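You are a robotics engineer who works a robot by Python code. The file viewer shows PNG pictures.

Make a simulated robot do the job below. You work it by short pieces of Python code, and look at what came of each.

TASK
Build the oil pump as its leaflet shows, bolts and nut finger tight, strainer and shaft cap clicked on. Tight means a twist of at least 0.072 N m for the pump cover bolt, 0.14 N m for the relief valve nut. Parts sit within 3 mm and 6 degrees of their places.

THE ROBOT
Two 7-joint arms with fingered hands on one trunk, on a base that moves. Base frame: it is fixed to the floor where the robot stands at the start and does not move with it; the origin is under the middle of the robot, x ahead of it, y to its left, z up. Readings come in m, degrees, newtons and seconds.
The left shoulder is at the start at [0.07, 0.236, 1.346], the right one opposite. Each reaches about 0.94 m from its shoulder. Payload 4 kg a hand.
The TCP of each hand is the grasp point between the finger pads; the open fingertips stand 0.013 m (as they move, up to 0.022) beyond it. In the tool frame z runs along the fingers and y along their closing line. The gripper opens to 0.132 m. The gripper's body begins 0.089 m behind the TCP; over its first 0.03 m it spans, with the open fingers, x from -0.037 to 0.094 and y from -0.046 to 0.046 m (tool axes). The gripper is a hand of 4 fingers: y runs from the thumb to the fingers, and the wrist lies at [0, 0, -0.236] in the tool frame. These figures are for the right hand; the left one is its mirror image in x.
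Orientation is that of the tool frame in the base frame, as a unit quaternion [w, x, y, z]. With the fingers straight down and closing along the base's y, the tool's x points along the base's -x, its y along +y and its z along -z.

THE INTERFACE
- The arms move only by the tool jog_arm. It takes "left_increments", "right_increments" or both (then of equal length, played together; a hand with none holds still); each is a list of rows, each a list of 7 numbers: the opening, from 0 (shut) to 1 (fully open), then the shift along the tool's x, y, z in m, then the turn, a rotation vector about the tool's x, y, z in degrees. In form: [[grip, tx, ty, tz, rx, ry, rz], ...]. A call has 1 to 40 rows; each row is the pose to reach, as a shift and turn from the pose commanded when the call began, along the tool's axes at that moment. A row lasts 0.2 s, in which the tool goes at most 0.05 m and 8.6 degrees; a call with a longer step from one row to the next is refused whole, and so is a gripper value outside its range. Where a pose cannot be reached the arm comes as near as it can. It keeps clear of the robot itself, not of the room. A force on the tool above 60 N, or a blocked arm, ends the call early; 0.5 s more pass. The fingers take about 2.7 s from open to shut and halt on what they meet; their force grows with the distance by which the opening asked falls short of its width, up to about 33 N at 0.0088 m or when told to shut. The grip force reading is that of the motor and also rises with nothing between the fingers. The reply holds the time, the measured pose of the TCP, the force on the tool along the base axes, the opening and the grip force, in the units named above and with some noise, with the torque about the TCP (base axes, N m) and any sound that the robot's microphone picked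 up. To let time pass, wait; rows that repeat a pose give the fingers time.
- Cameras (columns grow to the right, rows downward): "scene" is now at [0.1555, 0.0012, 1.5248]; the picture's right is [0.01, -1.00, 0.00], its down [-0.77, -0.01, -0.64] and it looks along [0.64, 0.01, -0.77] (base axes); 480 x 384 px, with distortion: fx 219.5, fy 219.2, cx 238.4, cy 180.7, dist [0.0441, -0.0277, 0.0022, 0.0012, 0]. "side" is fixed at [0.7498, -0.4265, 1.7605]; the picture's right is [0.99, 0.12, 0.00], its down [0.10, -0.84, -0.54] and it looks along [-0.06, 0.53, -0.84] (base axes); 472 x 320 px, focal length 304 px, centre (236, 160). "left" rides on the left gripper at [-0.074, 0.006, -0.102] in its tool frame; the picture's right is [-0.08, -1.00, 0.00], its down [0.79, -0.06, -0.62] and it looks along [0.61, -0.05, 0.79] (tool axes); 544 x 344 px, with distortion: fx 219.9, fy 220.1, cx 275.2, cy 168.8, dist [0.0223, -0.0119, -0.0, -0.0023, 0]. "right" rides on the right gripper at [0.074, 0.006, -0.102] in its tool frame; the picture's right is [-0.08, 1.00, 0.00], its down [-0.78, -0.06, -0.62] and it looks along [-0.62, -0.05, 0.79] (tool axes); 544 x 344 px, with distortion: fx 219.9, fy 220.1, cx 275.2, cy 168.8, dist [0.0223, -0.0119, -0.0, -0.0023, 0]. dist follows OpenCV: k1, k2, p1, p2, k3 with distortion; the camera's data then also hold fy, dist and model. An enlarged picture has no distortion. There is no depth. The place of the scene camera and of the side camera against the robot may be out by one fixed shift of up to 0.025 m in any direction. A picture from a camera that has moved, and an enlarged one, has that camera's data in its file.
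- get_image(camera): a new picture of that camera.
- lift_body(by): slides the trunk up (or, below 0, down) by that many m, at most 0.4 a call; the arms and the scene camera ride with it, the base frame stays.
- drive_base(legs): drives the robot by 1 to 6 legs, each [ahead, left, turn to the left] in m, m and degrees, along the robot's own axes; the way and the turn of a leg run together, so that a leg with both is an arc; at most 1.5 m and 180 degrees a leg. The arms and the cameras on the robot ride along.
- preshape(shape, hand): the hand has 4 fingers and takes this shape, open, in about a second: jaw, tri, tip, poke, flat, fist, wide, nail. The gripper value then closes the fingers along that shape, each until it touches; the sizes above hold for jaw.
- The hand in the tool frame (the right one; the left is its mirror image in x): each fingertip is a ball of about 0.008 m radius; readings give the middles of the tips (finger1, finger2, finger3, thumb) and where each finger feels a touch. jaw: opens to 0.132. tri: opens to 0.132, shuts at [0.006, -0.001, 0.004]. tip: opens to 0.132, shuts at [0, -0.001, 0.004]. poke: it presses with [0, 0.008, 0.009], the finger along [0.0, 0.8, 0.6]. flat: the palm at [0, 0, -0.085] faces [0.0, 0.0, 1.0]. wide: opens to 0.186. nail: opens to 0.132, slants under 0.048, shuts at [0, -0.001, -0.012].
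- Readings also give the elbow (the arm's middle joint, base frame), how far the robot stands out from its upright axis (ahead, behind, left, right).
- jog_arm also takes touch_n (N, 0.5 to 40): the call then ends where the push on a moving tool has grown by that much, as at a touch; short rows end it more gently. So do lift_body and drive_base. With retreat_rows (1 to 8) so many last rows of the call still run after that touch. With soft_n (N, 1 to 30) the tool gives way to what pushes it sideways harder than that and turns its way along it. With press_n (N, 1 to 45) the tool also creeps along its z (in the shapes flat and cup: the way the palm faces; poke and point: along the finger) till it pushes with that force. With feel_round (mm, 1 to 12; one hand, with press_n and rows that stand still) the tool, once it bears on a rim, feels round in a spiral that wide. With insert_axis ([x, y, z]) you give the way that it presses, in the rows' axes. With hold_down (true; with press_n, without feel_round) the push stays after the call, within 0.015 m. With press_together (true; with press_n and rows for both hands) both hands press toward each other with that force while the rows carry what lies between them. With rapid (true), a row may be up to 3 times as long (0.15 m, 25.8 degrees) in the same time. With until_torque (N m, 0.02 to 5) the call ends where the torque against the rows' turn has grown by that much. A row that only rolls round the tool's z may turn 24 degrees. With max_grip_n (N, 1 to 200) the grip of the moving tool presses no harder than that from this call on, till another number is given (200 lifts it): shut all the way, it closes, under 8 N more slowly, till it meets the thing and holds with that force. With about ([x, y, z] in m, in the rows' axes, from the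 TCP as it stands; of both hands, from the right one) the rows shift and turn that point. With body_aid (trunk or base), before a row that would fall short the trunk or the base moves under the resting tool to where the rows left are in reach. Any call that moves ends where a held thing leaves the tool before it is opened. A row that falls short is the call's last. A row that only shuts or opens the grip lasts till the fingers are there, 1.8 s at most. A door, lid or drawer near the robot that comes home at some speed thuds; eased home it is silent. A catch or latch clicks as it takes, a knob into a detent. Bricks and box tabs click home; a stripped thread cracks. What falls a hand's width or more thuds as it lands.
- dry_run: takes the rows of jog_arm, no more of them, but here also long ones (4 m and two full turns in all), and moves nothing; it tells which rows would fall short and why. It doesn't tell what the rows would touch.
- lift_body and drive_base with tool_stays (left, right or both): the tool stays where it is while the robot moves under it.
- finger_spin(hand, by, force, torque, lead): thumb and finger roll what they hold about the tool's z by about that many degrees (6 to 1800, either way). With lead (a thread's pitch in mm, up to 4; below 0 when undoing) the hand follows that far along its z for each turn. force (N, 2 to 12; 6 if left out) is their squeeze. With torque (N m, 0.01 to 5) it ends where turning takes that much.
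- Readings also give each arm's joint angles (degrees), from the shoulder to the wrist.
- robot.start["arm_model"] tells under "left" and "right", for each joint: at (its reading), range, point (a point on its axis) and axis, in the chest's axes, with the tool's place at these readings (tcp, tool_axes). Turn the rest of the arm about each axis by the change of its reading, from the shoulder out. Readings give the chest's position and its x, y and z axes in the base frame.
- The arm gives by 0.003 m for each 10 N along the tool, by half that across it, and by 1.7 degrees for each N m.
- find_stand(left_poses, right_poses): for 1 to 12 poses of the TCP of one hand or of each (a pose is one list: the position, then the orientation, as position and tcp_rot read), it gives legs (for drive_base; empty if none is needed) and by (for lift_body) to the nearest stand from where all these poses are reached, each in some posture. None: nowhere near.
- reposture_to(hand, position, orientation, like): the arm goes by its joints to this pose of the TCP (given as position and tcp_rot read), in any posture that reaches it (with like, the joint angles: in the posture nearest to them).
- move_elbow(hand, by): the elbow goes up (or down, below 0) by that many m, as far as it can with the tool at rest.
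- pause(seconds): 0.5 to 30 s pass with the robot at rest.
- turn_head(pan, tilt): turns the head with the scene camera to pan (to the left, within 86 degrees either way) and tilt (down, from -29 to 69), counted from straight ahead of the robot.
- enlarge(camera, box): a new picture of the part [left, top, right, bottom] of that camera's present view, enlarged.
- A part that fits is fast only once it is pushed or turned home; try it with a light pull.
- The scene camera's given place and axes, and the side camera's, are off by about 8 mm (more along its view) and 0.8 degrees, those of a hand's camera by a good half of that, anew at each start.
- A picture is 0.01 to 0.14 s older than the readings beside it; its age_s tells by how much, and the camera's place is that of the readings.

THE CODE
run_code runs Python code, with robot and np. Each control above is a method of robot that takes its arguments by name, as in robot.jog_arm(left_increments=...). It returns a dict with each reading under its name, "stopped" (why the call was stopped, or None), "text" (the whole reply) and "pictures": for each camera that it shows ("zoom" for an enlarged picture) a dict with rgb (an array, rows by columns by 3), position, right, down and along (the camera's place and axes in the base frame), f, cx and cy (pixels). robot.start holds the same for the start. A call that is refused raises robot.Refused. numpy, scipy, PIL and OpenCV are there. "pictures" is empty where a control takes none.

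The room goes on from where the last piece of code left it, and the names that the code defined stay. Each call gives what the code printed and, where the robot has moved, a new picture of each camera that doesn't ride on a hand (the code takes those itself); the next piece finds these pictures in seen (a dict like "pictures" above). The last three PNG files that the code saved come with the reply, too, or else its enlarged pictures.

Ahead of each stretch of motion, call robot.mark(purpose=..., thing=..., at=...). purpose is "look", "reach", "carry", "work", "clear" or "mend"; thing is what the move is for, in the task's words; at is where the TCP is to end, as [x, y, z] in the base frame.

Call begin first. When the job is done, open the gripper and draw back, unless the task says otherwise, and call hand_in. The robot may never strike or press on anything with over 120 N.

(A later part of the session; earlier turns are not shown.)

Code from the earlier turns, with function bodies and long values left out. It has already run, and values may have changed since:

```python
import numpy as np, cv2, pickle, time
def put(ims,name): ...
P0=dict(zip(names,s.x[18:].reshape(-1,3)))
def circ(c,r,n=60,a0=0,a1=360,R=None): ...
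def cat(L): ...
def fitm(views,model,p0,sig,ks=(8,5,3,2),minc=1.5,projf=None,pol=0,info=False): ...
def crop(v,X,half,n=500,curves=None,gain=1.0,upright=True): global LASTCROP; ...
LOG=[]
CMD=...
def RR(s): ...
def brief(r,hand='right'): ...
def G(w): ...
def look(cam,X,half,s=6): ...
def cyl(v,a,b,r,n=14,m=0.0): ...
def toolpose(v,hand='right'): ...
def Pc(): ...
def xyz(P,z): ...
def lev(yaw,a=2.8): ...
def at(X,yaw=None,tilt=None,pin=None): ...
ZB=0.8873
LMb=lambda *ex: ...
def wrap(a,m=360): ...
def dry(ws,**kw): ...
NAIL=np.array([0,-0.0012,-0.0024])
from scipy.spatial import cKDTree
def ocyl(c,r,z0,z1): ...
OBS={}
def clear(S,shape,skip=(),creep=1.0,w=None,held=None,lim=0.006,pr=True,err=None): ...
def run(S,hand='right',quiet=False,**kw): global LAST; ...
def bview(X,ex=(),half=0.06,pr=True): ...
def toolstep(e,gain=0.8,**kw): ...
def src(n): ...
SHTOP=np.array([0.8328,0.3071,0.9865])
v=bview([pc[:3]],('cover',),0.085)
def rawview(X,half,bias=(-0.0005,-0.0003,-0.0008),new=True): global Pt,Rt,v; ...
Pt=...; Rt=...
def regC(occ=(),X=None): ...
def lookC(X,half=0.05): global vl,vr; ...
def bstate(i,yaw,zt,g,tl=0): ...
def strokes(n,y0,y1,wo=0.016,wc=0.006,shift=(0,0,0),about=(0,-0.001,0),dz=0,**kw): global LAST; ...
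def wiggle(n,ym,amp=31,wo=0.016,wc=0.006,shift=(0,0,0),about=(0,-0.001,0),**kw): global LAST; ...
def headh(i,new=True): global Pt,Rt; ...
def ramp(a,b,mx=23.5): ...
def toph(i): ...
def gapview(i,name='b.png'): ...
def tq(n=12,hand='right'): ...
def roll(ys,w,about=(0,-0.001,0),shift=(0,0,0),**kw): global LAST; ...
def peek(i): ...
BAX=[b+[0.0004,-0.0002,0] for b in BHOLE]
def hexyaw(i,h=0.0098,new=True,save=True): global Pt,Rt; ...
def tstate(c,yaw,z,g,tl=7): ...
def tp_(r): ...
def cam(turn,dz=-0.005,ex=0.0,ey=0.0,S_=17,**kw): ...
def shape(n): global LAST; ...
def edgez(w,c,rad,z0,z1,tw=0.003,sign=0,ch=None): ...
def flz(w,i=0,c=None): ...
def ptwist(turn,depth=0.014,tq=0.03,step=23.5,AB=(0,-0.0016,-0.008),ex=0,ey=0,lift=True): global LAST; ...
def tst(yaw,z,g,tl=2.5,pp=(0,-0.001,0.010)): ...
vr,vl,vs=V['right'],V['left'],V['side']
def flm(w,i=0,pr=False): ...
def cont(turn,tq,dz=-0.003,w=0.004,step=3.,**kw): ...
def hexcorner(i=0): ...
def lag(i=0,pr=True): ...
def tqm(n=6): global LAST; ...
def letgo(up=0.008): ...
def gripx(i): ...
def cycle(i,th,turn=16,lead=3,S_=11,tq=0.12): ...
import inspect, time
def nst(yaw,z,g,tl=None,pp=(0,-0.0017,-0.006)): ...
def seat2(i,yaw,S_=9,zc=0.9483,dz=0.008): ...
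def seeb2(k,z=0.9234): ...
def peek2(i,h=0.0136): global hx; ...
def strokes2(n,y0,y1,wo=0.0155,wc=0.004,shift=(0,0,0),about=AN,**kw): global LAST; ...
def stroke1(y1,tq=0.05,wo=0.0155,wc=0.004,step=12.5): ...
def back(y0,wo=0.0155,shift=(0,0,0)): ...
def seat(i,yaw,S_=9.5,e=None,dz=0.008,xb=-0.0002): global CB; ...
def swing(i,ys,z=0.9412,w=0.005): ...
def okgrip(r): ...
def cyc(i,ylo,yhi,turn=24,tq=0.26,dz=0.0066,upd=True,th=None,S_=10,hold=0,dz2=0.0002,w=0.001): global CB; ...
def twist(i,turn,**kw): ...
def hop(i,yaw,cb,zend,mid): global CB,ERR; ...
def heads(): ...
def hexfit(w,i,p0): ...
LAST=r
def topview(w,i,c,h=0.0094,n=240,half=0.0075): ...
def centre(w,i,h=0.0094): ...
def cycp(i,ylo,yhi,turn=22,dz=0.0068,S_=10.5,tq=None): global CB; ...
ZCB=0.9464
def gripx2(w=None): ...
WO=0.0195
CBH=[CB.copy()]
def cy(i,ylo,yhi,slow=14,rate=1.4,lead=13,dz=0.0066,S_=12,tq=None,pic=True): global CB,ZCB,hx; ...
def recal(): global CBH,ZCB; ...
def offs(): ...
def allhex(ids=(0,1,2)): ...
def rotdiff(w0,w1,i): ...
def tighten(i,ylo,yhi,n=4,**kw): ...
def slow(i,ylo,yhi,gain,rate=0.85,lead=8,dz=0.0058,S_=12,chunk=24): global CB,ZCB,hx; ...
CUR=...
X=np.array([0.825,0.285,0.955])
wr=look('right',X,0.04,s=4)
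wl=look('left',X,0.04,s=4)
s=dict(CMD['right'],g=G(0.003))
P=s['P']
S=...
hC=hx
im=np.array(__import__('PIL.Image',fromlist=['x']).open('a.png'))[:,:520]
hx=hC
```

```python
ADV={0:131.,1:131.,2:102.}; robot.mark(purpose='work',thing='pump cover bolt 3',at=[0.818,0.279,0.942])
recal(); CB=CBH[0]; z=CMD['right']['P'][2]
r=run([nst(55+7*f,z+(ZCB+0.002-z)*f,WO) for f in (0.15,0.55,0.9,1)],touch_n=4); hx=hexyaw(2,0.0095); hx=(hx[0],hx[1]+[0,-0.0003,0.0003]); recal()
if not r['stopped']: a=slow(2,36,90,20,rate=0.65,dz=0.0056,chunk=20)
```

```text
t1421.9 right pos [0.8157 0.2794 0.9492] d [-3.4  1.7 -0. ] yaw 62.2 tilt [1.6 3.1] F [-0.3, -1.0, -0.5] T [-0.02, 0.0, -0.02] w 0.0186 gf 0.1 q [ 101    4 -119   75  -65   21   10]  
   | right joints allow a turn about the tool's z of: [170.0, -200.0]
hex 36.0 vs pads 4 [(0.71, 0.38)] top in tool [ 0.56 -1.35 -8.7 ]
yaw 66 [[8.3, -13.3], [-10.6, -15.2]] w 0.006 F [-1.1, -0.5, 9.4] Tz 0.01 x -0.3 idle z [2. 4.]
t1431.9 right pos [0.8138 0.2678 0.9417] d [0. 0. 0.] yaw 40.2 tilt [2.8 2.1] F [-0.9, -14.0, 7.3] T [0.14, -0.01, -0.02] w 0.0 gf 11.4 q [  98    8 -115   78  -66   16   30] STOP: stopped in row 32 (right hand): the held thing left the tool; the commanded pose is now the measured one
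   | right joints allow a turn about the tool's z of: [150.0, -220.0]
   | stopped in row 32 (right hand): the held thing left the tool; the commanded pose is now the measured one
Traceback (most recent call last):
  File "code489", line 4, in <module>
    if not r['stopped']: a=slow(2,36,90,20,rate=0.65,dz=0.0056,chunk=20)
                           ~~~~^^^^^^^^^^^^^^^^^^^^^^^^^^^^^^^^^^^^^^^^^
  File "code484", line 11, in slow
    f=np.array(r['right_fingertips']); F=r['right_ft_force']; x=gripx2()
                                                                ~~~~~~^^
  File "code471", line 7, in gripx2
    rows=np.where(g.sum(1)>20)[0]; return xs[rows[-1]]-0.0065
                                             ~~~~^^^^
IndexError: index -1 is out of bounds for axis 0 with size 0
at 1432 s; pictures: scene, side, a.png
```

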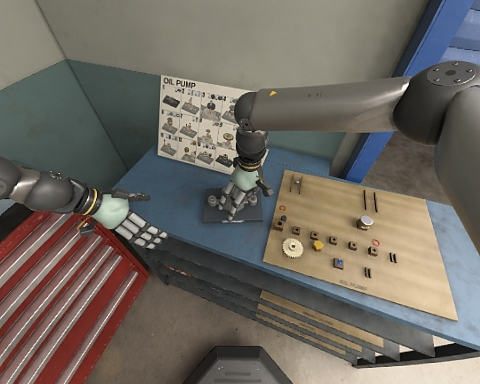

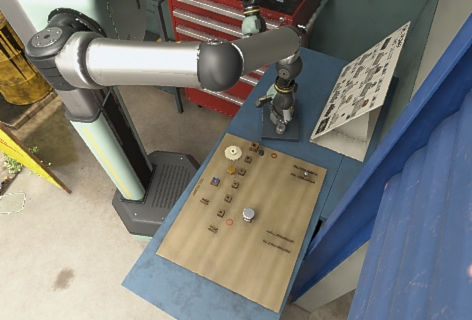

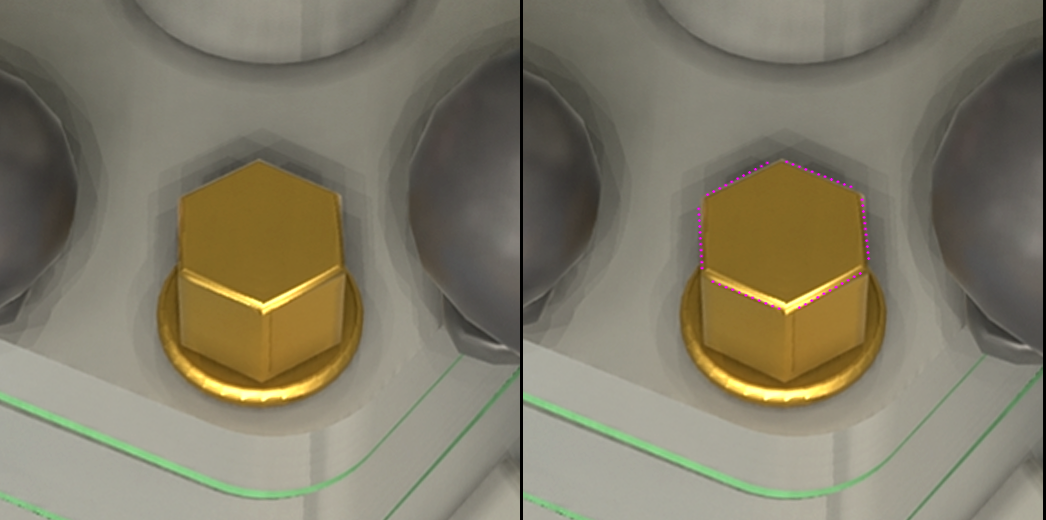

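```python
robot.mark(purpose='mend',thing='pump cover bolt 3',at=[0.818,0.279,0.964])
s=dict(CMD['right'],g=G(0.003)); P=s['P']
S=[dict(s,P=P+[0,-0.002,0.005]),dict(s,P=P+[0,-0.002,0.012]),dict(s,P=P+[0.001,-0.001,0.019]),dict(s,P=P+[0.002,0.004,0.023],yaw=46,g=G(0.012)),dict(nst(53,0.9655,WO)),dict(nst(58,0.964,WO))]
r=run(S); hx=hexyaw(2,0.0095); hC=hx; im=np.array(__import__('PIL.Image',fromlist=['x']).open('a.png'))[:,:520]; o=allhex((0,1)); hx=hC; put([im],'b.png'); print(flm(vl,2))
```

```text
t1433.8 right pos [0.8191 0.2812 0.9649] d [0.2 4.  0.9] yaw 58.2 tilt [1.8 3.4] F [-0.2, 1.0, -0.3] T [0.0, 0.0, -0.02] w 0.0177 gf 0.0 q [ 102    4 -118   74  -67   22   13]  
   | right joints allow a turn about the tool's z of: [170.0, -200.0]
hex 33.1 vs pads 5 [(0.7, 0.2)] top in tool [ 3.87 -0.02  7.13]
reg [(0.29, 0.68)] [(0.55, 0.34)] ERR [ 1.1  5.6 -0.3] vs reading [ 0.9  1.6 -1.2]
0 hex 25.2 [(0.77, 0.31)] [0.1 0.6] [ 0.3   0.43  0.36 -0.    0.36]
1 hex 3.7 [(0.68, 0.27)] [0.8 1.4] [ 0.89  0.49  0.69 -0.    0.69]
[ 0.37  1.66  1.02 -0.    1.02  0.3  12.12]
at 1434 s; pictures: scene, side, a.png, b.png
```

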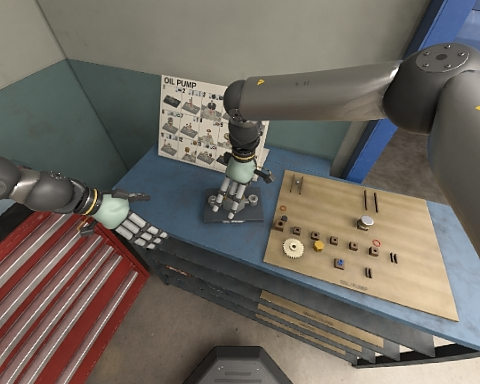

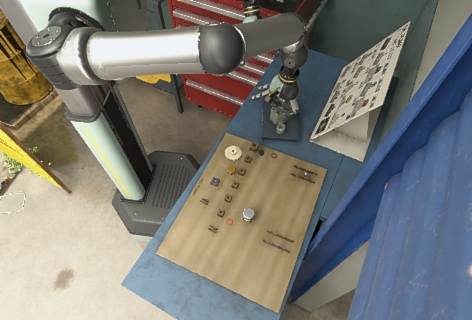

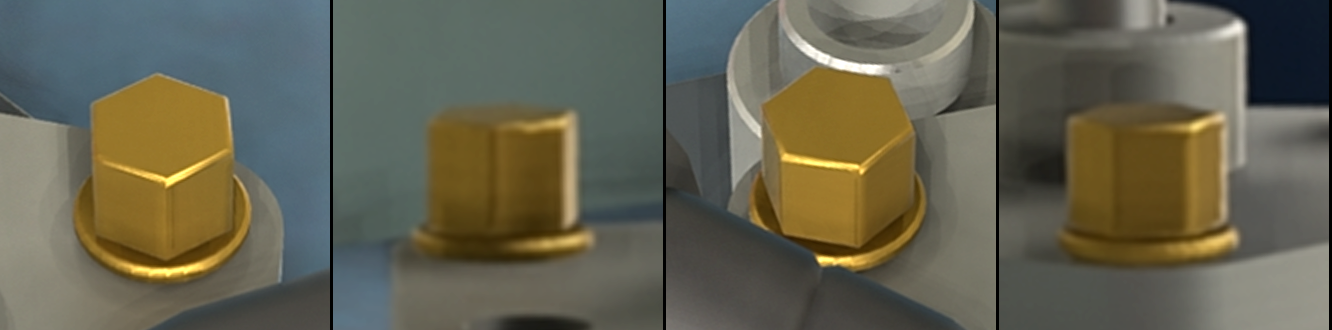

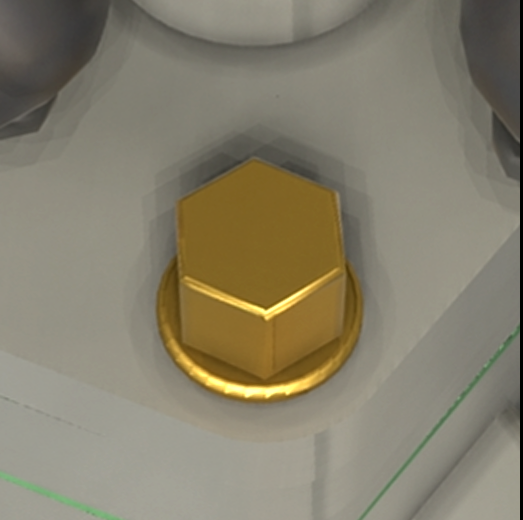

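```python
print([ (l[2]['time_s'],[x for x in l[2]['text'].split('\n') if 'sound' in x or 'heard' in x or 'crack' in x]) for l in LOG if any(k in l[2]['text'] for k in ('sound','heard','crack'))][-8:])
def slow(i,ylo,yhi,gain,rate=0.85,lead=7,dz=0.0056,S_=12,chunk=20,flick=12):
    global CB,hx,ZCB
    sq=(hx[0]+30)%60; sq=float(max(t for t in sq+60*np.arange(-4,5) if t<=yhi+9)); th=min(sq,yhi); h0=hx[0]
    s=CMD['right']; CBH.append((s['P']+RR(s)@(hx[1]+[0.0002,0,0]))[:2]); CB=np.average(CBH[-3:],axis=0,weights=[1,1,2][-len(CBH[-3:]):])
    zc=ZCB; y0=s['yaw']; n=max(1,int(np.ceil(abs(th-y0)/8.3))); z0=s['P'][2]
    S=[nst(y0+(th-y0)*f,max(min(z0,zc+0.005),zc+0.002) if f<1 else zc+0.001,WO) for f in np.linspace(0,1,n+1)[1:]]
    S+=[nst(th,z,g) for z,g in ((zc,0.014),(zc,0.008),(zc-0.0003,0.0045),(zc-0.001,0.0045),(zc-dz*0.45,0.0045),(zc-dz*0.8,0.0045),(zc-dz,0.0045),(zc-dz,0.0045))]
    r=run(S,max_grip_n=9.5,quiet=True); z=zc-dz; y=th; yend=max(sq-gain-7,ylo+flick); ok=True; first=True
    while True:
        if r['stopped']: print('SLIPPED'); return None
        f=np.array(r['right_fingertips']); F=r['right_ft_force']
        try: x=gripx2()
        except Exception: x=0.01
        print('yaw %.0f'%y,np.round(f[[1,3],1:]*1000,1).tolist(),'w',r['right_grip_width'],'F',F,'Tz',r['right_ft_torque'][2],'x %.1f'%(x*1000))
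        if abs(f[1][2]-f[3][2]-0.0012)>0.003 or f[1][2]<-0.0165 or r['right_grip_width']<0.0012 or F[2]>16 or abs(x)>0.003: print('GRIP NOT OK'); ok=False; break
        z+=float(np.clip((F[2]-(6 if first else 4))*0.0003,-0.0012,0.0012)); CB=CB+RR(CMD['right'])[:2,0]*float(np.clip((x+0.0002)*0.5,-0.0008,0.0008))
        ys=[]
        if first: y1=min(sq-lead,th-1); ys=[th-1]+(list(np.linspace(th-1,y1,int(np.ceil((th-1-y1)/4))+1)[1:]) if th-1-y1>0.1 else []); y=y1
        if y>yend:
            k=int(np.ceil((y-yend)/chunk)); y2=y-(y-yend)/max(k,1); ys+=list(np.linspace(y,y2,max(1,int(round((y-y2)/rate)))+1)[1:]); y=y2
        first=False; last=y<=yend+0.5
        if last and flick: n=int(np.ceil(flick/7)); ys+=list(np.linspace(y,y-flick,n+1)[1:]); y-=flick
        r=run([nst(a,z,0.0) for a in ys]+([nst(y,z,WO)] if last else []),max_grip_n=S_,quiet=True)
        if last and not r['stopped']: break
    s=CMD['right']; up=max(ZCB+0.0025-s['P'][2],0.002); r=run([dict(s,g=G(WO),P=s['P']+[0,0,up*f]) for f in ((0.55,1) if ok else (0.2,0.55,1))],quiet=True)
    hx=hexyaw(i,h=0.0095); exp=sq-CMD['right']['yaw']-12; a=exp+wrap(h0-hx[0]-exp+8,60)-8; ADV[i]+=a; print('advance %.1f total %.0f'%(a,ADV[i])); return a
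def goto_bolt(i,yaw,cb,mid):
    global CUR,hx,CB
    off=offs(); S,bad=hop(i,yaw,np.array(cb)+off[:2]*0.5,0.9595+off[2],mid); print(bad,off*1000)
    if bad: return False
    robot.mark(purpose='work',thing='pump cover bolt %d'%(i+1),at=[float(BAX[i][0]),float(BAX[i][1]),0.942])
    r=run([dict(s,g=G(WO)) for s in S],quiet=True); CUR=i; hx=hexyaw(i,0.0095); recal(); CB=CBH[0]; z=CMD['right']['P'][2]
    r=run([nst(yaw,z+(ZCB+0.002-z)*f,WO) for f in (0.2,0.6,0.9,1)],touch_n=4,quiet=True); hx=hexyaw(i,0.0095); hx=(hx[0],hx[1]+[0,-0.0002,0.0003]); recal(); return not r['stopped']
ADV={0:125.,1:127.,2:101.}; CUR=2
if goto_bolt(1,147,BAX[1][:2]+[0.0005,0.0015],[0.806,0.305,1.002]): a=slow(1,94,147,42)
```

```text
[]
16 every row is in reach
clearance: bB/thumb 7.1 @16.0 | rows 16
[] [-1.5644 -4.8409  0.5822]
hex 1.2 vs pads 4 [(0.45, 0.18)] top in tool [2.83 2.48 1.18]
hex 1.0 vs pads 4 [(0.39, 0.24)] top in tool [-1.09 -1.69 -7.74]
yaw 147 [[8.2, -13.0], [-10.9, -14.9]] w 0.0063 F [1.8, 2.2, 5.1] Tz 0.04 x -0.1
yaw 125 [[4.9, -14.2], [-7.8, -15.3]] w 0.0008 F [3.4, -14.5, 5.2] Tz -0.11 x 10.0
GRIP NOT OK
hex 0.7 vs pads 26 [(0.61, 0.25)] top in tool [-1.11 -3.1  -9.91]
advance 0.2 total 127
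at 1449 s; pictures: scene, side, a.png
```

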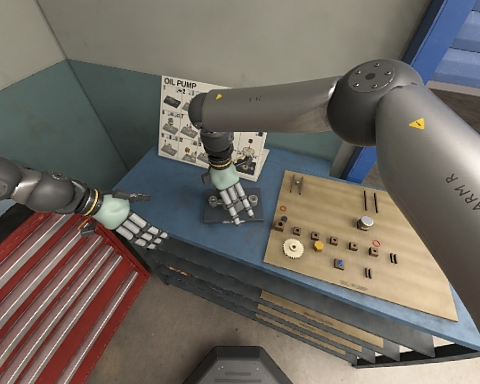

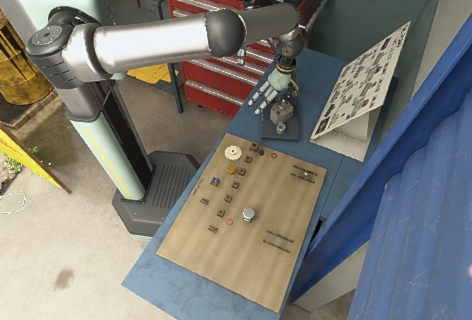

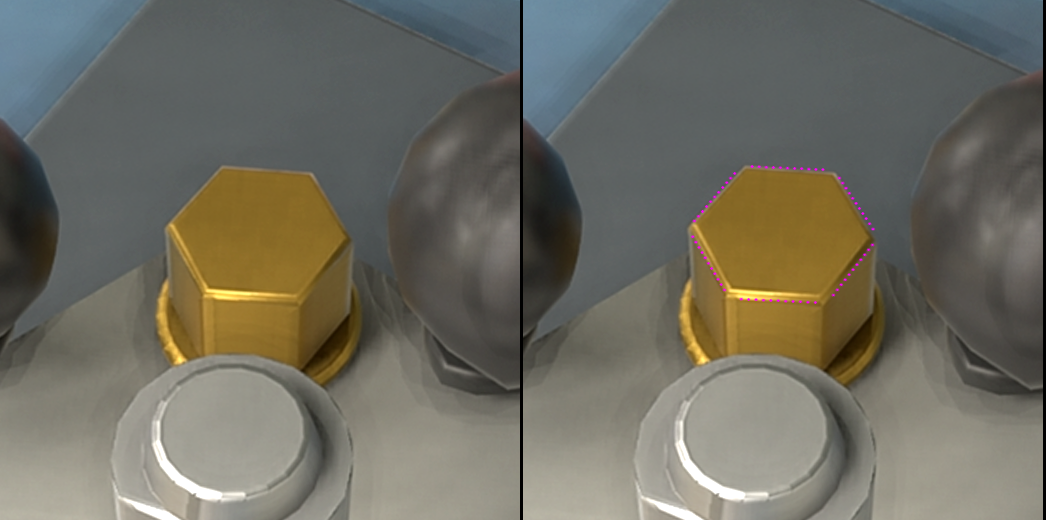

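```python
if goto_bolt(0,-1,BAX[0][:2]+[-0.001,0.0005],[0.848,0.336,1.003]):
    a=cy(0,-28,20,slow=11,rate=6,lead=13,S_=11,dz=0.0060)
hA=hx; o=allhex((1,2)); hx=hA
```

```text
20 every row is in reach
clearance: bB/thumb -0.5 @0.2, covr/thumb 3.7 @0.2, covr/finger 6.0 @0.2 | rows 20
[] [-0.1043 -3.9095  1.839 ]
hex 21.5 vs pads -7 [(0.61, 0.28)] top in tool [-0.41 -9.22  3.15]
hex 20.7 vs pads -8 [(0.53, 0.29)] top in tool [ 0.75  0.71 -7.97]
seat -9 (square -9) zc 0.9457 [[9.0, -12.9], [-10.3, -15.1]] w 0.0064 F [-0.4, -0.4, 8.4] Tz 0.01 x 0.2
t1461.3 right pos [0.8622 0.3102 0.9442] d [-1.2  5.7  4. ] yaw -28.0 tilt [ 3.4 -0.2] F [-3.6, -0.7, 7.9] T [-0.15, 0.04, -0.07] w 0.0213 gf 0.1 q [  93   -1 -108   56  -73   14   87]  
   | right joints allow a turn about the tool's z of: [90.0, -290.0]
hex 21.8 vs pads 20 [(0.61, 0.3)] top in tool [-2.01 -1.03 -8.81]
advance -1.2 total 124
reg [(0.22, 0.56)] [(0.54, 0.41)] ERR [ 0.3  5.9 -0.9] vs reading [ 0.7  1.4 -1.8]
1 hex 1.2 [(0.59, 0.29)] [0.6 0.4] [0.69 0.58 0.64 0.03 0.61]
2 hex 34.3 [(0.68, 0.31)] [-0.5 -0.6] [0.39 1.77 1.08 0.03 1.05]
at 1462 s; pictures: scene, side, a.png
```

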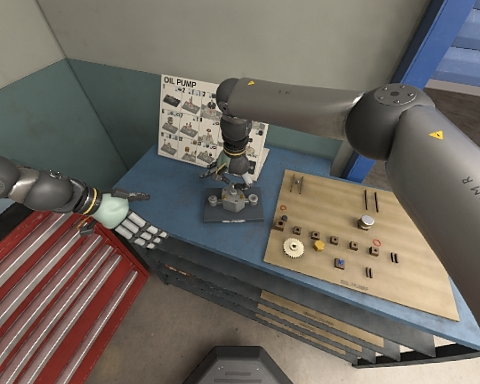

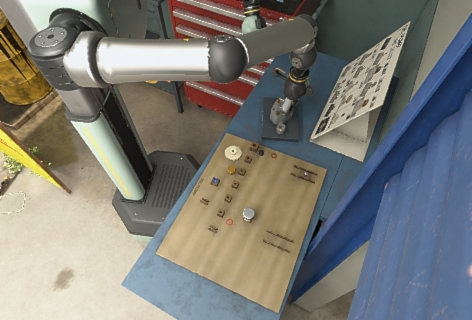

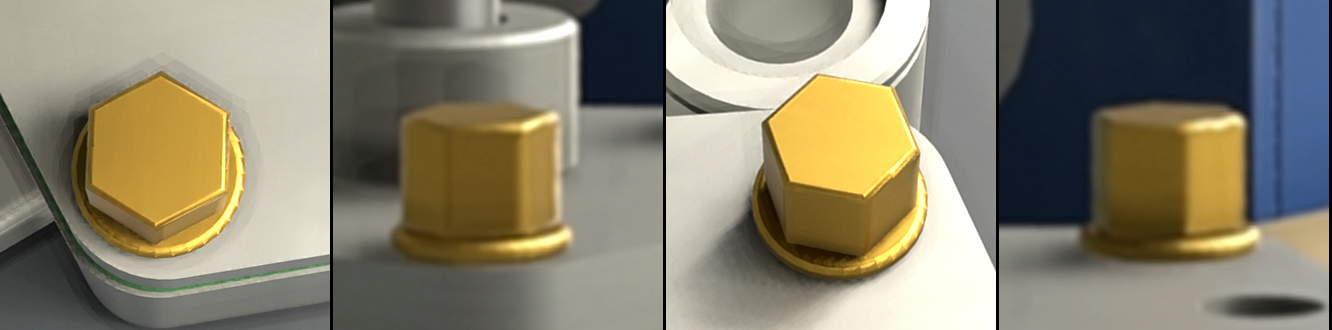

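```python
HEX0={0:21.5,1:1.2,2:34.0}
CMD['right']['P']=CMD['right']['P']+[0,0.005,0.0]
OBS['pist']=cKDTree(ocyl([0.926,0.072],0.012,ZB,0.9016))
def scan(X,z,w,shape_,skip,ys=range(-150,190,15),creep=0.3,tl=2.0,lim=0.012):
    out=[]
    for y in ys:
        o=clear([dict(P=xyz(X,z),yaw=y,tilt=lev(y,tl),g=G(w))],shape_,creep=creep,lim=lim,pr=False,err=np.zeros(3),skip=skip)
        k=min(o,key=lambda k:o[k][0]) if o else None; out.append('%d:%s'%(y,'%s/%s %.0f'%(*k,o[k][0]*1000) if k else 'ok'))
    print(' | '.join(out))
print(P0['wash'],NAIL); scan(P0['wash'],ZB-0.0024,0.024,'nail',('wash',),creep=1)
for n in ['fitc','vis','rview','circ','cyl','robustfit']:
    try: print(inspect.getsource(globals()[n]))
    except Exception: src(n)
```

```text
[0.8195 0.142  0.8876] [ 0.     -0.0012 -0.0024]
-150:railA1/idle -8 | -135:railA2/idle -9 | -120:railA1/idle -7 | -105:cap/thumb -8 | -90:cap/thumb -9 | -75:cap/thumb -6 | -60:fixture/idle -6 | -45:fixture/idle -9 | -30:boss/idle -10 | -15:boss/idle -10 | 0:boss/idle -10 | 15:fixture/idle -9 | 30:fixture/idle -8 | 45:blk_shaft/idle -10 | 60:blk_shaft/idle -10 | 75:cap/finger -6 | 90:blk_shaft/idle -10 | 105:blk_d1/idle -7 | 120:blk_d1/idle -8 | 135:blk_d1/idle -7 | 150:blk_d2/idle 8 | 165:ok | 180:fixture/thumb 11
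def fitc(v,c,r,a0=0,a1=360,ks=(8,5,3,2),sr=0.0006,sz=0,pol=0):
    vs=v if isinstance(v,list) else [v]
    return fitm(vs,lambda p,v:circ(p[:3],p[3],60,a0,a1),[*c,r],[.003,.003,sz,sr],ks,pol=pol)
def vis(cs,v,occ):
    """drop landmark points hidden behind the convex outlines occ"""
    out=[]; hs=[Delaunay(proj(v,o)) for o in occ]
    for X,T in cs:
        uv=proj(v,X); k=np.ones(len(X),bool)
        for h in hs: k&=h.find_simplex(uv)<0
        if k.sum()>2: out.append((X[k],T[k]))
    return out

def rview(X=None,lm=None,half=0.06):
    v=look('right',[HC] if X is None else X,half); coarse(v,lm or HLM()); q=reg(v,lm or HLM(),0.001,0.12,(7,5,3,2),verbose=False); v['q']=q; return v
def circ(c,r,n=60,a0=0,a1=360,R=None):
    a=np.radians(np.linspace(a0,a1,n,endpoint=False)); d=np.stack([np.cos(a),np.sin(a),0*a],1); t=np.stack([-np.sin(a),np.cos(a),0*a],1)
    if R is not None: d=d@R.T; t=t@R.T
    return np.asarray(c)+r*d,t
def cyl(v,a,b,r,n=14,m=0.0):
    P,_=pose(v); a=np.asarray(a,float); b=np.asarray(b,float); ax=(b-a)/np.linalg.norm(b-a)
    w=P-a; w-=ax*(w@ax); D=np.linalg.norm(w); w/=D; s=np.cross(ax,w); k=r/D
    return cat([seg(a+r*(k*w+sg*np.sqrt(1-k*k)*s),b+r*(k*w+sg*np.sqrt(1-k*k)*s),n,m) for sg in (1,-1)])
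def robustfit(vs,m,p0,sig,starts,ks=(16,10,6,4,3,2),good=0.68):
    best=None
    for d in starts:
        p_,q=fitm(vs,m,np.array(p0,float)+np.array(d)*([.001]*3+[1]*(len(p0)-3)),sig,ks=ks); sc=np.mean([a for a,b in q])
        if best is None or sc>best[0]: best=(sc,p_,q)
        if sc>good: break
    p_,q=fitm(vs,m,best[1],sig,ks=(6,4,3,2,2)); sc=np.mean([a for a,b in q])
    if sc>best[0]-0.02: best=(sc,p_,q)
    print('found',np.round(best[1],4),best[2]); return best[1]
at 1462 s; pictures: none, as the robot has not moved
```

```python
ERR=np.array([0.0,0.001,-0.002]); y=170; t=lev(y,1.8); P=Pc(); Pw=at(P0['wash']+[0,0,0.0],y,t,NAIL)
S=dry([dict(P=xyz(P,1.01),b=0.02,g=G(0.024)),dict(P=np.array([0.845,0.26,1.03]),yaw=15,tilt=lev(15,2),b=0.04,g=G(0.028)),dict(P=xyz(Pw,1.0),yaw=158,tilt=t,b=0.05),dict(P=Pw+[0,0,0.018],yaw=y,tilt=t)],v=0.044,acc=0.012)
o=clear(S,'nail',creep=0.5,lim=0.012,skip=('wash','gask2','midplate')); bad=[k for k,(d,j) in o.items() if d<0.005 and j>1.5]
if not bad:
    robot.mark(purpose='reach',thing='copper washer',at=[float(x) for x in Pw]); r=run(S)
    v=bview([P0['wash']],half=0.06); put([crop(v,P0['wash'],0.06,650,LMb(),gain=1.1),crop(v,P0['wash'],0.018,650,gain=1.1)],'a.png')
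```

```text
30 every row is in reach
clearance: covr/thumb 2.0 @0.2, bA/thumb 2.6 @0.2, bA/finger 3.2 @0.2, covr/finger 5.8 @0.2, bC/thumb 9.6 @0.2, shaft/thumb 10.7 @0.2 | rows 30
t1468.7 right pos [0.821  0.1398 0.9047] d [ 1.7  0.1 -0.6] yaw 170.0 tilt [-2.   0.6] F [-0.1, -0.4, -0.3] T [0.02, 0.03, -0.02] w 0.0268 gf 0.1 q [ 100   19 -125   84  -61   12 -105]  
   | right joints allow a turn about the tool's z of: [290.0, -80.0]
Traceback (most recent call last):
  File "code494", line 6, in <module>
    v=bview([P0['wash']],half=0.06); put([crop(v,P0['wash'],0.06,650,LMb(),gain=1.1),crop(v,P0['wash'],0.018,650,gain=1.1)],'a.png')
  File "code168", line 11, in bview
    steady(); v=rview(X,LMb(*ex),half); sync(v,False)
                ~~~~~^^^^^^^^^^^^^^^^^
cv2.error: OpenCV(4.12.0) /io/opencv/modules/imgproc/src/imgwarp.cpp:1703: error: (-215:Assertion failed) !_map1.empty() in function 'remap'
at 1469 s; pictures: scene, side, 10850_zoom.png, 10851_zoom.png, 10852_zoom.png
```

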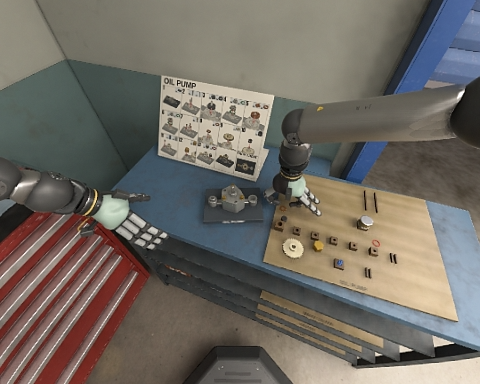

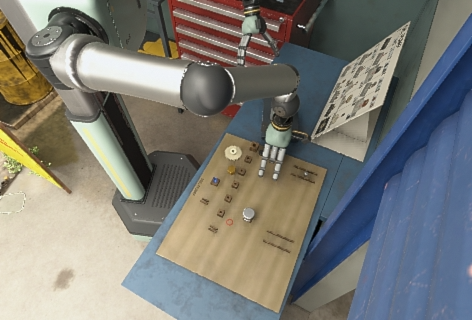

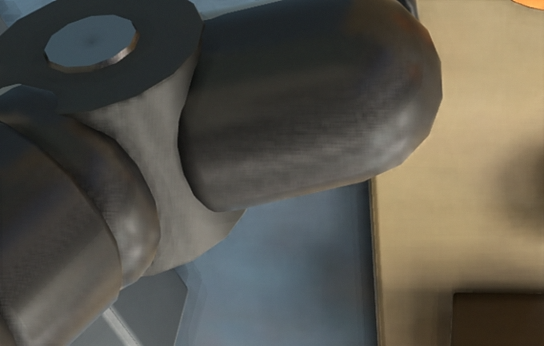

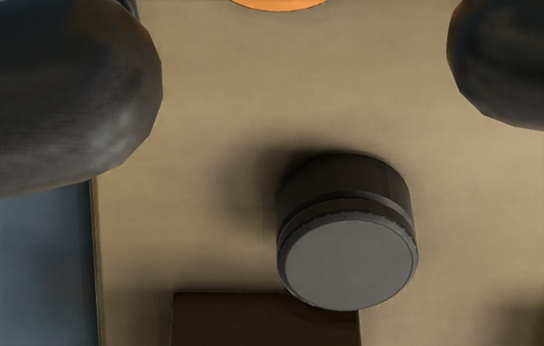

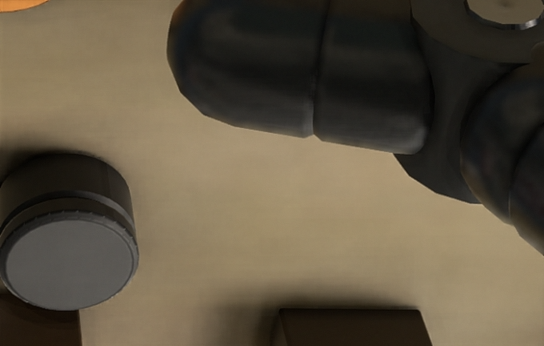

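```python
BB=(0.0004,0.0007,-0.0015)
def seering(c,ro,ri,h,name='',half=0.022,bias=BB,new=True,free=True):
    rawview([c],half,bias=bias,new=new)
    m=lambda p,v: cat([circ([p[0],p[1],c[2]],p[3],48),circ([p[0],p[1],c[2]],p[4],36)])
    best=max((fitm([v],m,[c[0]+dx,c[1]+dy,0,ro,ri],(.003,.003,0,.001 if free else .0001,.001 if free else .0001),(24,14,8,5,3,2)) for dx,dy in ((0,0),(.002,0),(-.002,0),(0,.002),(0,-.002))),key=lambda x:x[1][0][0])
    p=best[0]; X=np.array([p[0],p[1],c[2]]); e=(X-Pt)@Rt; print(name,np.round(X,4),'r',np.round(p[3:]*1000,2),best[1],'in tool',np.round(e*1000,2))
    put([crop(v,X,half,560,gain=1.15),crop(v,X,half,560,[m(p,v)],gain=1.15)],'a.png'); return X,e,p
X,e,p=seering(xyz(P0['wash'],ZB+0.0016),0.009,0.0054,0.0016,'washer')
```

```text
washer [0.8206 0.1431 0.8889] r [10.55  5.45] [(0.94, 0.08)] in tool [-1.14 -2.94 14.2 ]
at 1469 s; pictures: a.png
```

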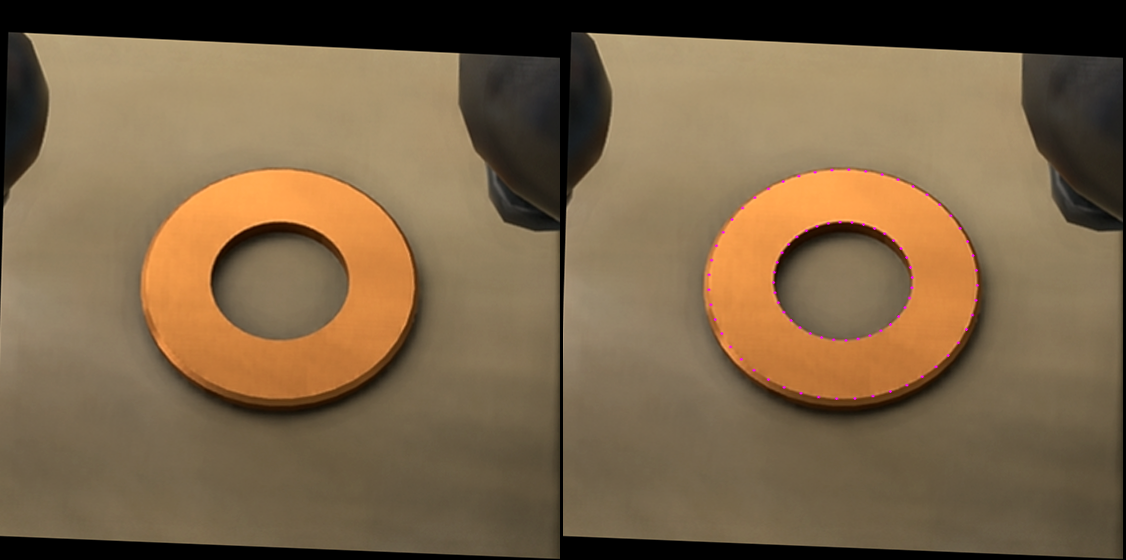

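```python
r=toolstep(e-np.array([0,-0.0012,-0.0015]),gain=0.9,touch_n=3); X,e,p=seering(xyz(X,ZB+0.0016),0.0105,0.0054,0.0016,'washer'); print(r['right_ft_force'],r['stopped'])
```

```text
washer [0.8217 0.1431 0.8889] r [10.35  5.35] [(0.93, 0.09)] in tool [ 0.43 -1.7  -2.77]
[-0.9, -0.1, -0.2] None
at 1470 s; pictures: scene, side, a.png
```

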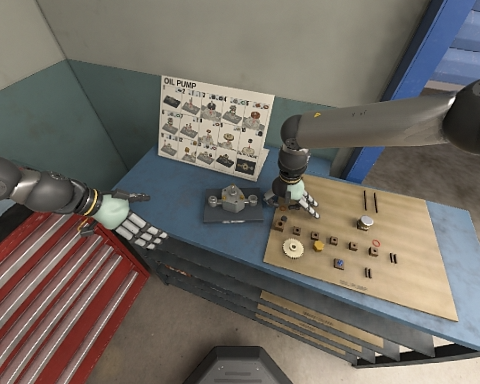

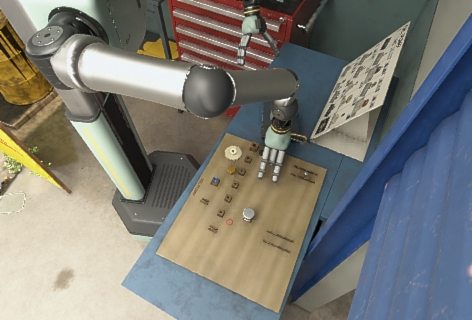

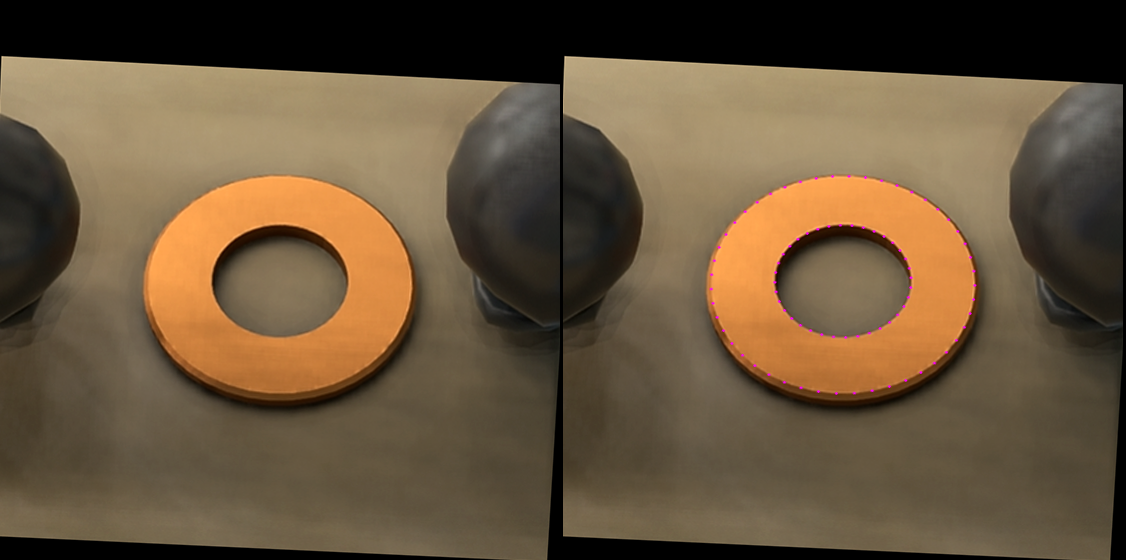

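```python
def press(n,rows,**kw):
    global LAST
    z0=LAST['right_position'][2]; r=robot.jog_arm(right_increments=[[float(G(w)),0,0,0,0,0,0] for w in rows],press_n=n,**kw); LAST=r
    CMD['right']['P'][2]+=r['right_position'][2]-z0; CMD['right']['g']=G(rows[-1]); LOG.append(('right',dict(CMD['right']),r)); brief(r); return r
r=press(3,[0.025]*4); X,e,p=seering(xyz(X,ZB+0.0016),0.0105,0.0054,0.0016,'washer'); tp_(r)
```

```text
t1471.2 right pos [0.8202 0.1412 0.8854] d [ 1.7  0.2 -1.8] yaw 169.9 tilt [-2.   0.8] F [0.3, -0.3, 1.8] T [0.01, -0.01, 0.02] w 0.0263 gf 0.0 q [  98   19 -126   83  -60   11 -105]  
   | left_mean force: [0.01, -0.12, 0.28]
   | right_mean force: [-0.16, 0.02, -0.05]
   | right_touch: [-, -, -, [-0.0004, -0.0222, -0.0022]]
   | right joints allow a turn about the tool's z of: [290.0, -70.0]
washer [0.8206 0.1432 0.8889] r [10.48  5.42] [(0.89, 0.08)] in tool [-0.22 -1.1  -5.05]
[[-0.5, 20.7, -11.6], [-0.8, -22.6, -13.1]]
at 1471 s; pictures: scene, side, a.png
```

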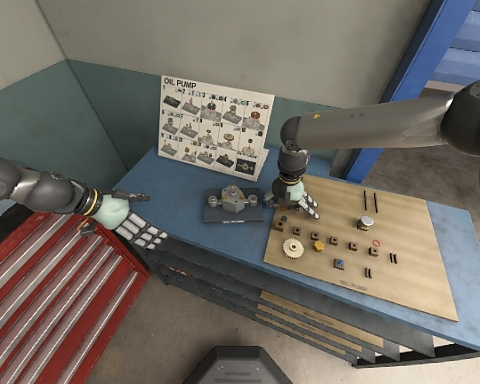

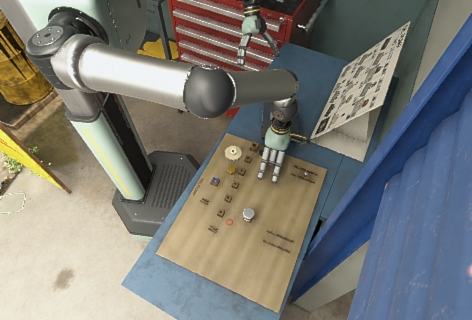

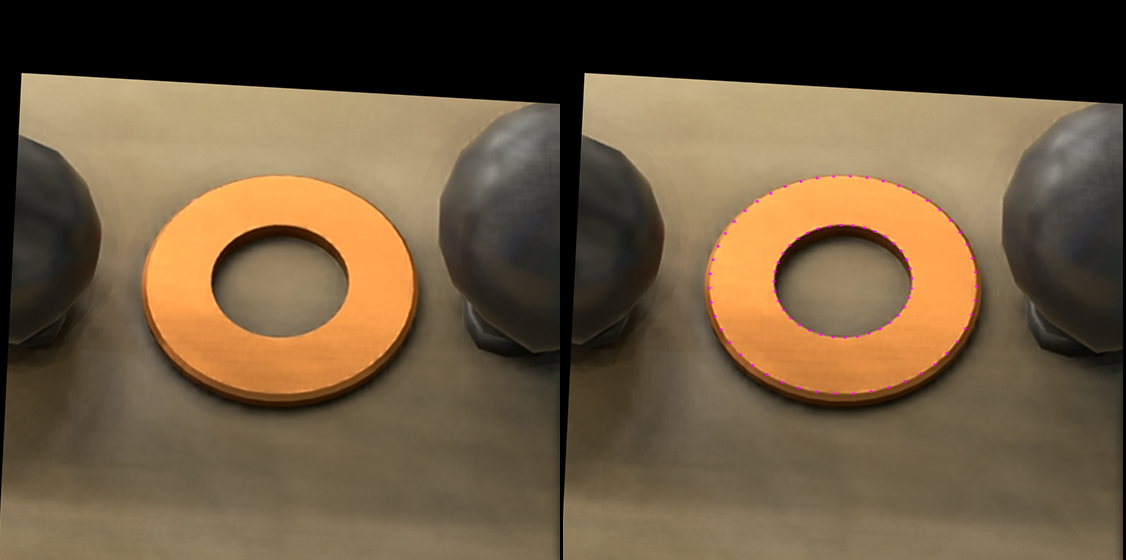

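```python
r=press(3,[0.0],max_grip_n=5); tp_(r)
s=CMD['right']; r=run([dict(s,P=s['P']+[0,0,z]) for z in (0.004,0.012,0.020)]); tp_(r)
X=np.array(r['right_position'])+BB+RR(CMD['right'])@np.array([0,-0.0012,-0.0045]); X,e,p=seering(X,0.0105,0.0054,0.0016,'washer',free=True)
```

```text
t1473.1 right pos [0.82   0.1397 0.8852] d [ 1.5 -1.3 -1.8] yaw 169.9 tilt [-2.4  0.7] F [-1.2, 0.0, 3.8] T [-0.25, 0.07, -0.01] w 0.0137 gf 4.9 q [  98   18 -126   83  -60   11 -105]  
   | right_touch: [[0.0232, 0.094, 0.002], [0.0, 0.008, -0.0029], [-0.0222, 0.093, 0.0024], [-0.0022, -0.0145, -0.0039]]
   | right joints allow a turn about the tool's z of: [290.0, -70.0]
[[-0.4, 14.3, -10.4], [-0.4, -19.2, -12.6]]
t1474.2 right pos [0.8187 0.1413 0.9029] d [ 0.2  0.3 -4.1] yaw 169.9 tilt [-1.9  0.3] F [-0.1, -0.8, 0.1] T [0.02, -0.02, 0.02] w 0.0136 gf 4.6 q [ 100   20 -125   85  -61   11 -105]  
   | right_touch: [-, [0.0011, 0.0095, -0.0032], -, [-0.0022, -0.0137, -0.0038]]
   | right joints allow a turn about the tool's z of: [280.0, -80.0]
[[-0.4, 14.3, -10.4], [0.8, -19.4, -12.1]]
washer [0.8191 0.1444 0.9059] r [10.47  5.43] [(0.8, 0.12)] in tool [-0.39 -2.24 -4.54]
at 1474 s; pictures: scene, side, a.png
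```

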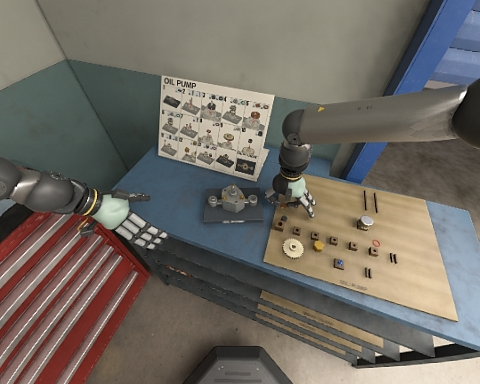

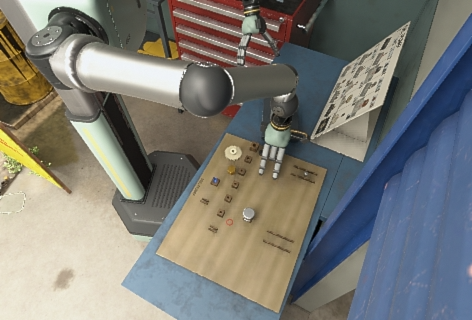

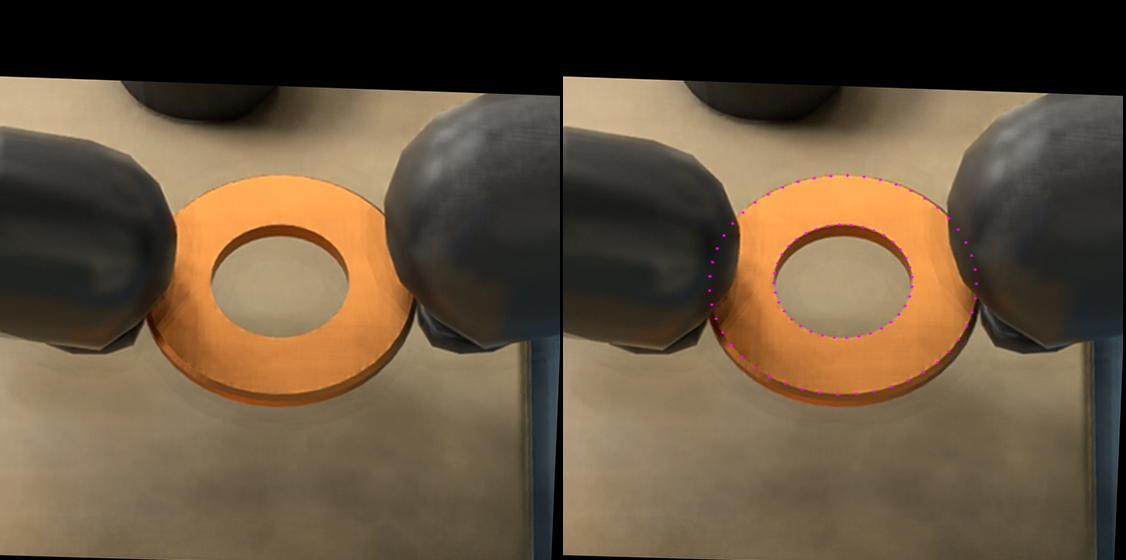

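```python
del OBS['wash']; PW=e.copy(); ERR=np.array([0.0,0.0005,-0.003]); y=125; t=lev(y,1.8); P=Pc(); Pg=at(SHTOP+[0,0,0.009],y,t,PW)
S=dry([dict(P=xyz(P,1.0)+[0,0.01,0],b=0.05),dict(P=xyz(Pg,1.03),yaw=y,tilt=t,b=0.025),dict(P=Pg)],v=0.04,acc=0.009)
o=clear(S,'nail',creep=1,w=0.0136,lim=0.012,skip=('gask2','midplate')); bad=[k for k,(d,j) in o.items() if d<0.004 and j>1.5]
def shaftm(c,v):
    return cat([cyl(v,xyz(c,0.962),xyz(c,0.983),0.005,10)])
def meas_ring(pin,ro,ri,Xref,half=0.03):
    global Pt,Rt
    lookC(SHTOP*[1,1,0]+[0,0,0.968],0.055); regC(); Pt,Rt=toolpose(vr); c=Pt+Rt@pin
    print('held',np.round(c,4),'- ref',np.round((c-Xref)*1000,2))
    put([crop(w,Xref+[0,0,0.002],0.022,650,[circ(c,ro,40),circ(c,ri,24),circ(SHTOP,0.0031,16),circ(SHTOP-[0,0,.0024],0.005,20)],gain=g) for w,g in ((vr,1.15),(vl,1.5))],'a.png'); return c
if not bad:
    robot.mark(purpose='carry',thing='copper washer',at=[float(x) for x in SHTOP]); r=run(S); c=meas_ring(PW,0.0105,0.00545,SHTOP)
```

```text
13 every row is in reach
clearance: shaft/thumb 8.4 @13.0, shaft/finger 10.7 @13.0 | rows 13
t1477.2 right pos [0.8304 0.3055 0.9916] d [-0.7  0.6 -2.4] yaw 125.1 tilt [-1.2  1.5] F [-0.3, -0.6, 0.2] T [0.0, -0.02, 0.01] w 0.0136 gf 4.7 q [ 105   -2 -118   68  -70   25  -54]  
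   | right_touch: [-, [0.0006, 0.009, -0.0027], -, [-0.0014, -0.0132, -0.0045]]
   | right joints allow a turn about the tool's z of: [230.0, -140.0]
reg [(0.25, 0.79)] [(0.59, 0.32)] ERR [ 0.3  1.  -3.4] vs reading [ 1.   0.4 -0.9]
held [0.8331 0.3076 0.9951] - ref [0.3  0.51 8.63]
at 1477 s; pictures: scene, side, a.png
```

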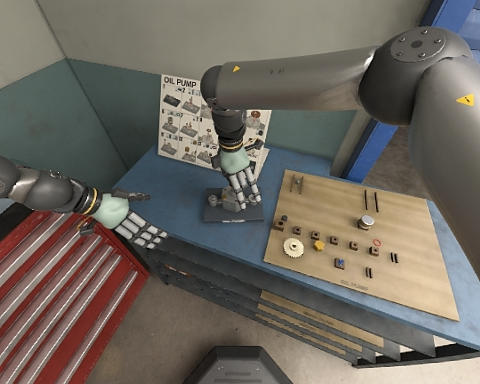

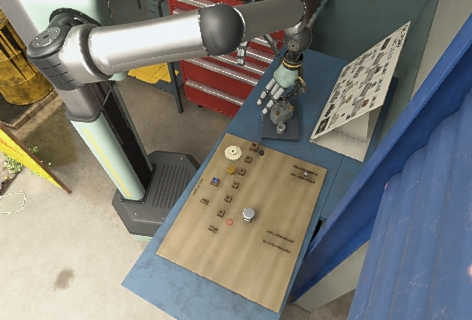

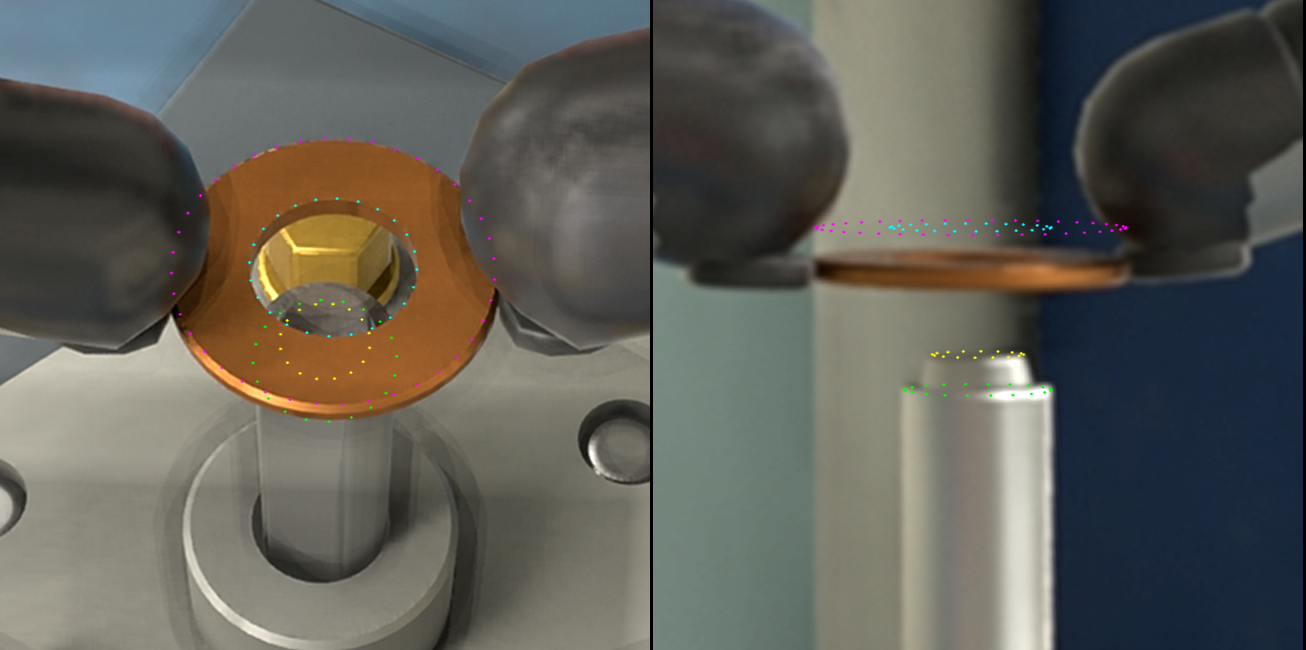

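```python
s=CMD['right']; d=np.array([-0.0003,-0.0003,0]); r=run([dict(s,P=s['P']+d+[0,0,-z]) for z in (0.002,0.005,0.008,0.011)],touch_n=2); c=meas_ring(PW,0.0105,0.00545,SHTOP-[0,0,0.004])
```

```text
t1478.7 right pos [0.8315 0.3047 0.982 ] d [0. 0. 0.] yaw 125.2 tilt [-1.2  1.7] F [-1.5, -1.2, 1.5] T [0.02, -0.02, 0.0] w 0.0069 gf 4.8 q [ 104   -2 -118   68  -69   24  -54] STOP: stopped in row 4 (right hand): the held thing left the tool; the commanded pose is now the measured one
   | right_touch: [-, [-0.0008, 0.0022, -0.006], -, [0.0004, -0.007, -0.0055]]
   | right joints allow a turn about the tool's z of: [230.0, -140.0]
   | stopped in row 4 (right hand): the held thing left the tool; the commanded pose is now the measured one
reg [(0.21, 0.63)] [(0.54, 0.37)] ERR [ 0.4  0.7 -1.5] vs reading [ 0.4  0.7 -1.5]
held [0.8337 0.3071 0.9849] - ref [0.88 0.01 2.42]
at 1479 s; pictures: scene, side, a.png
```

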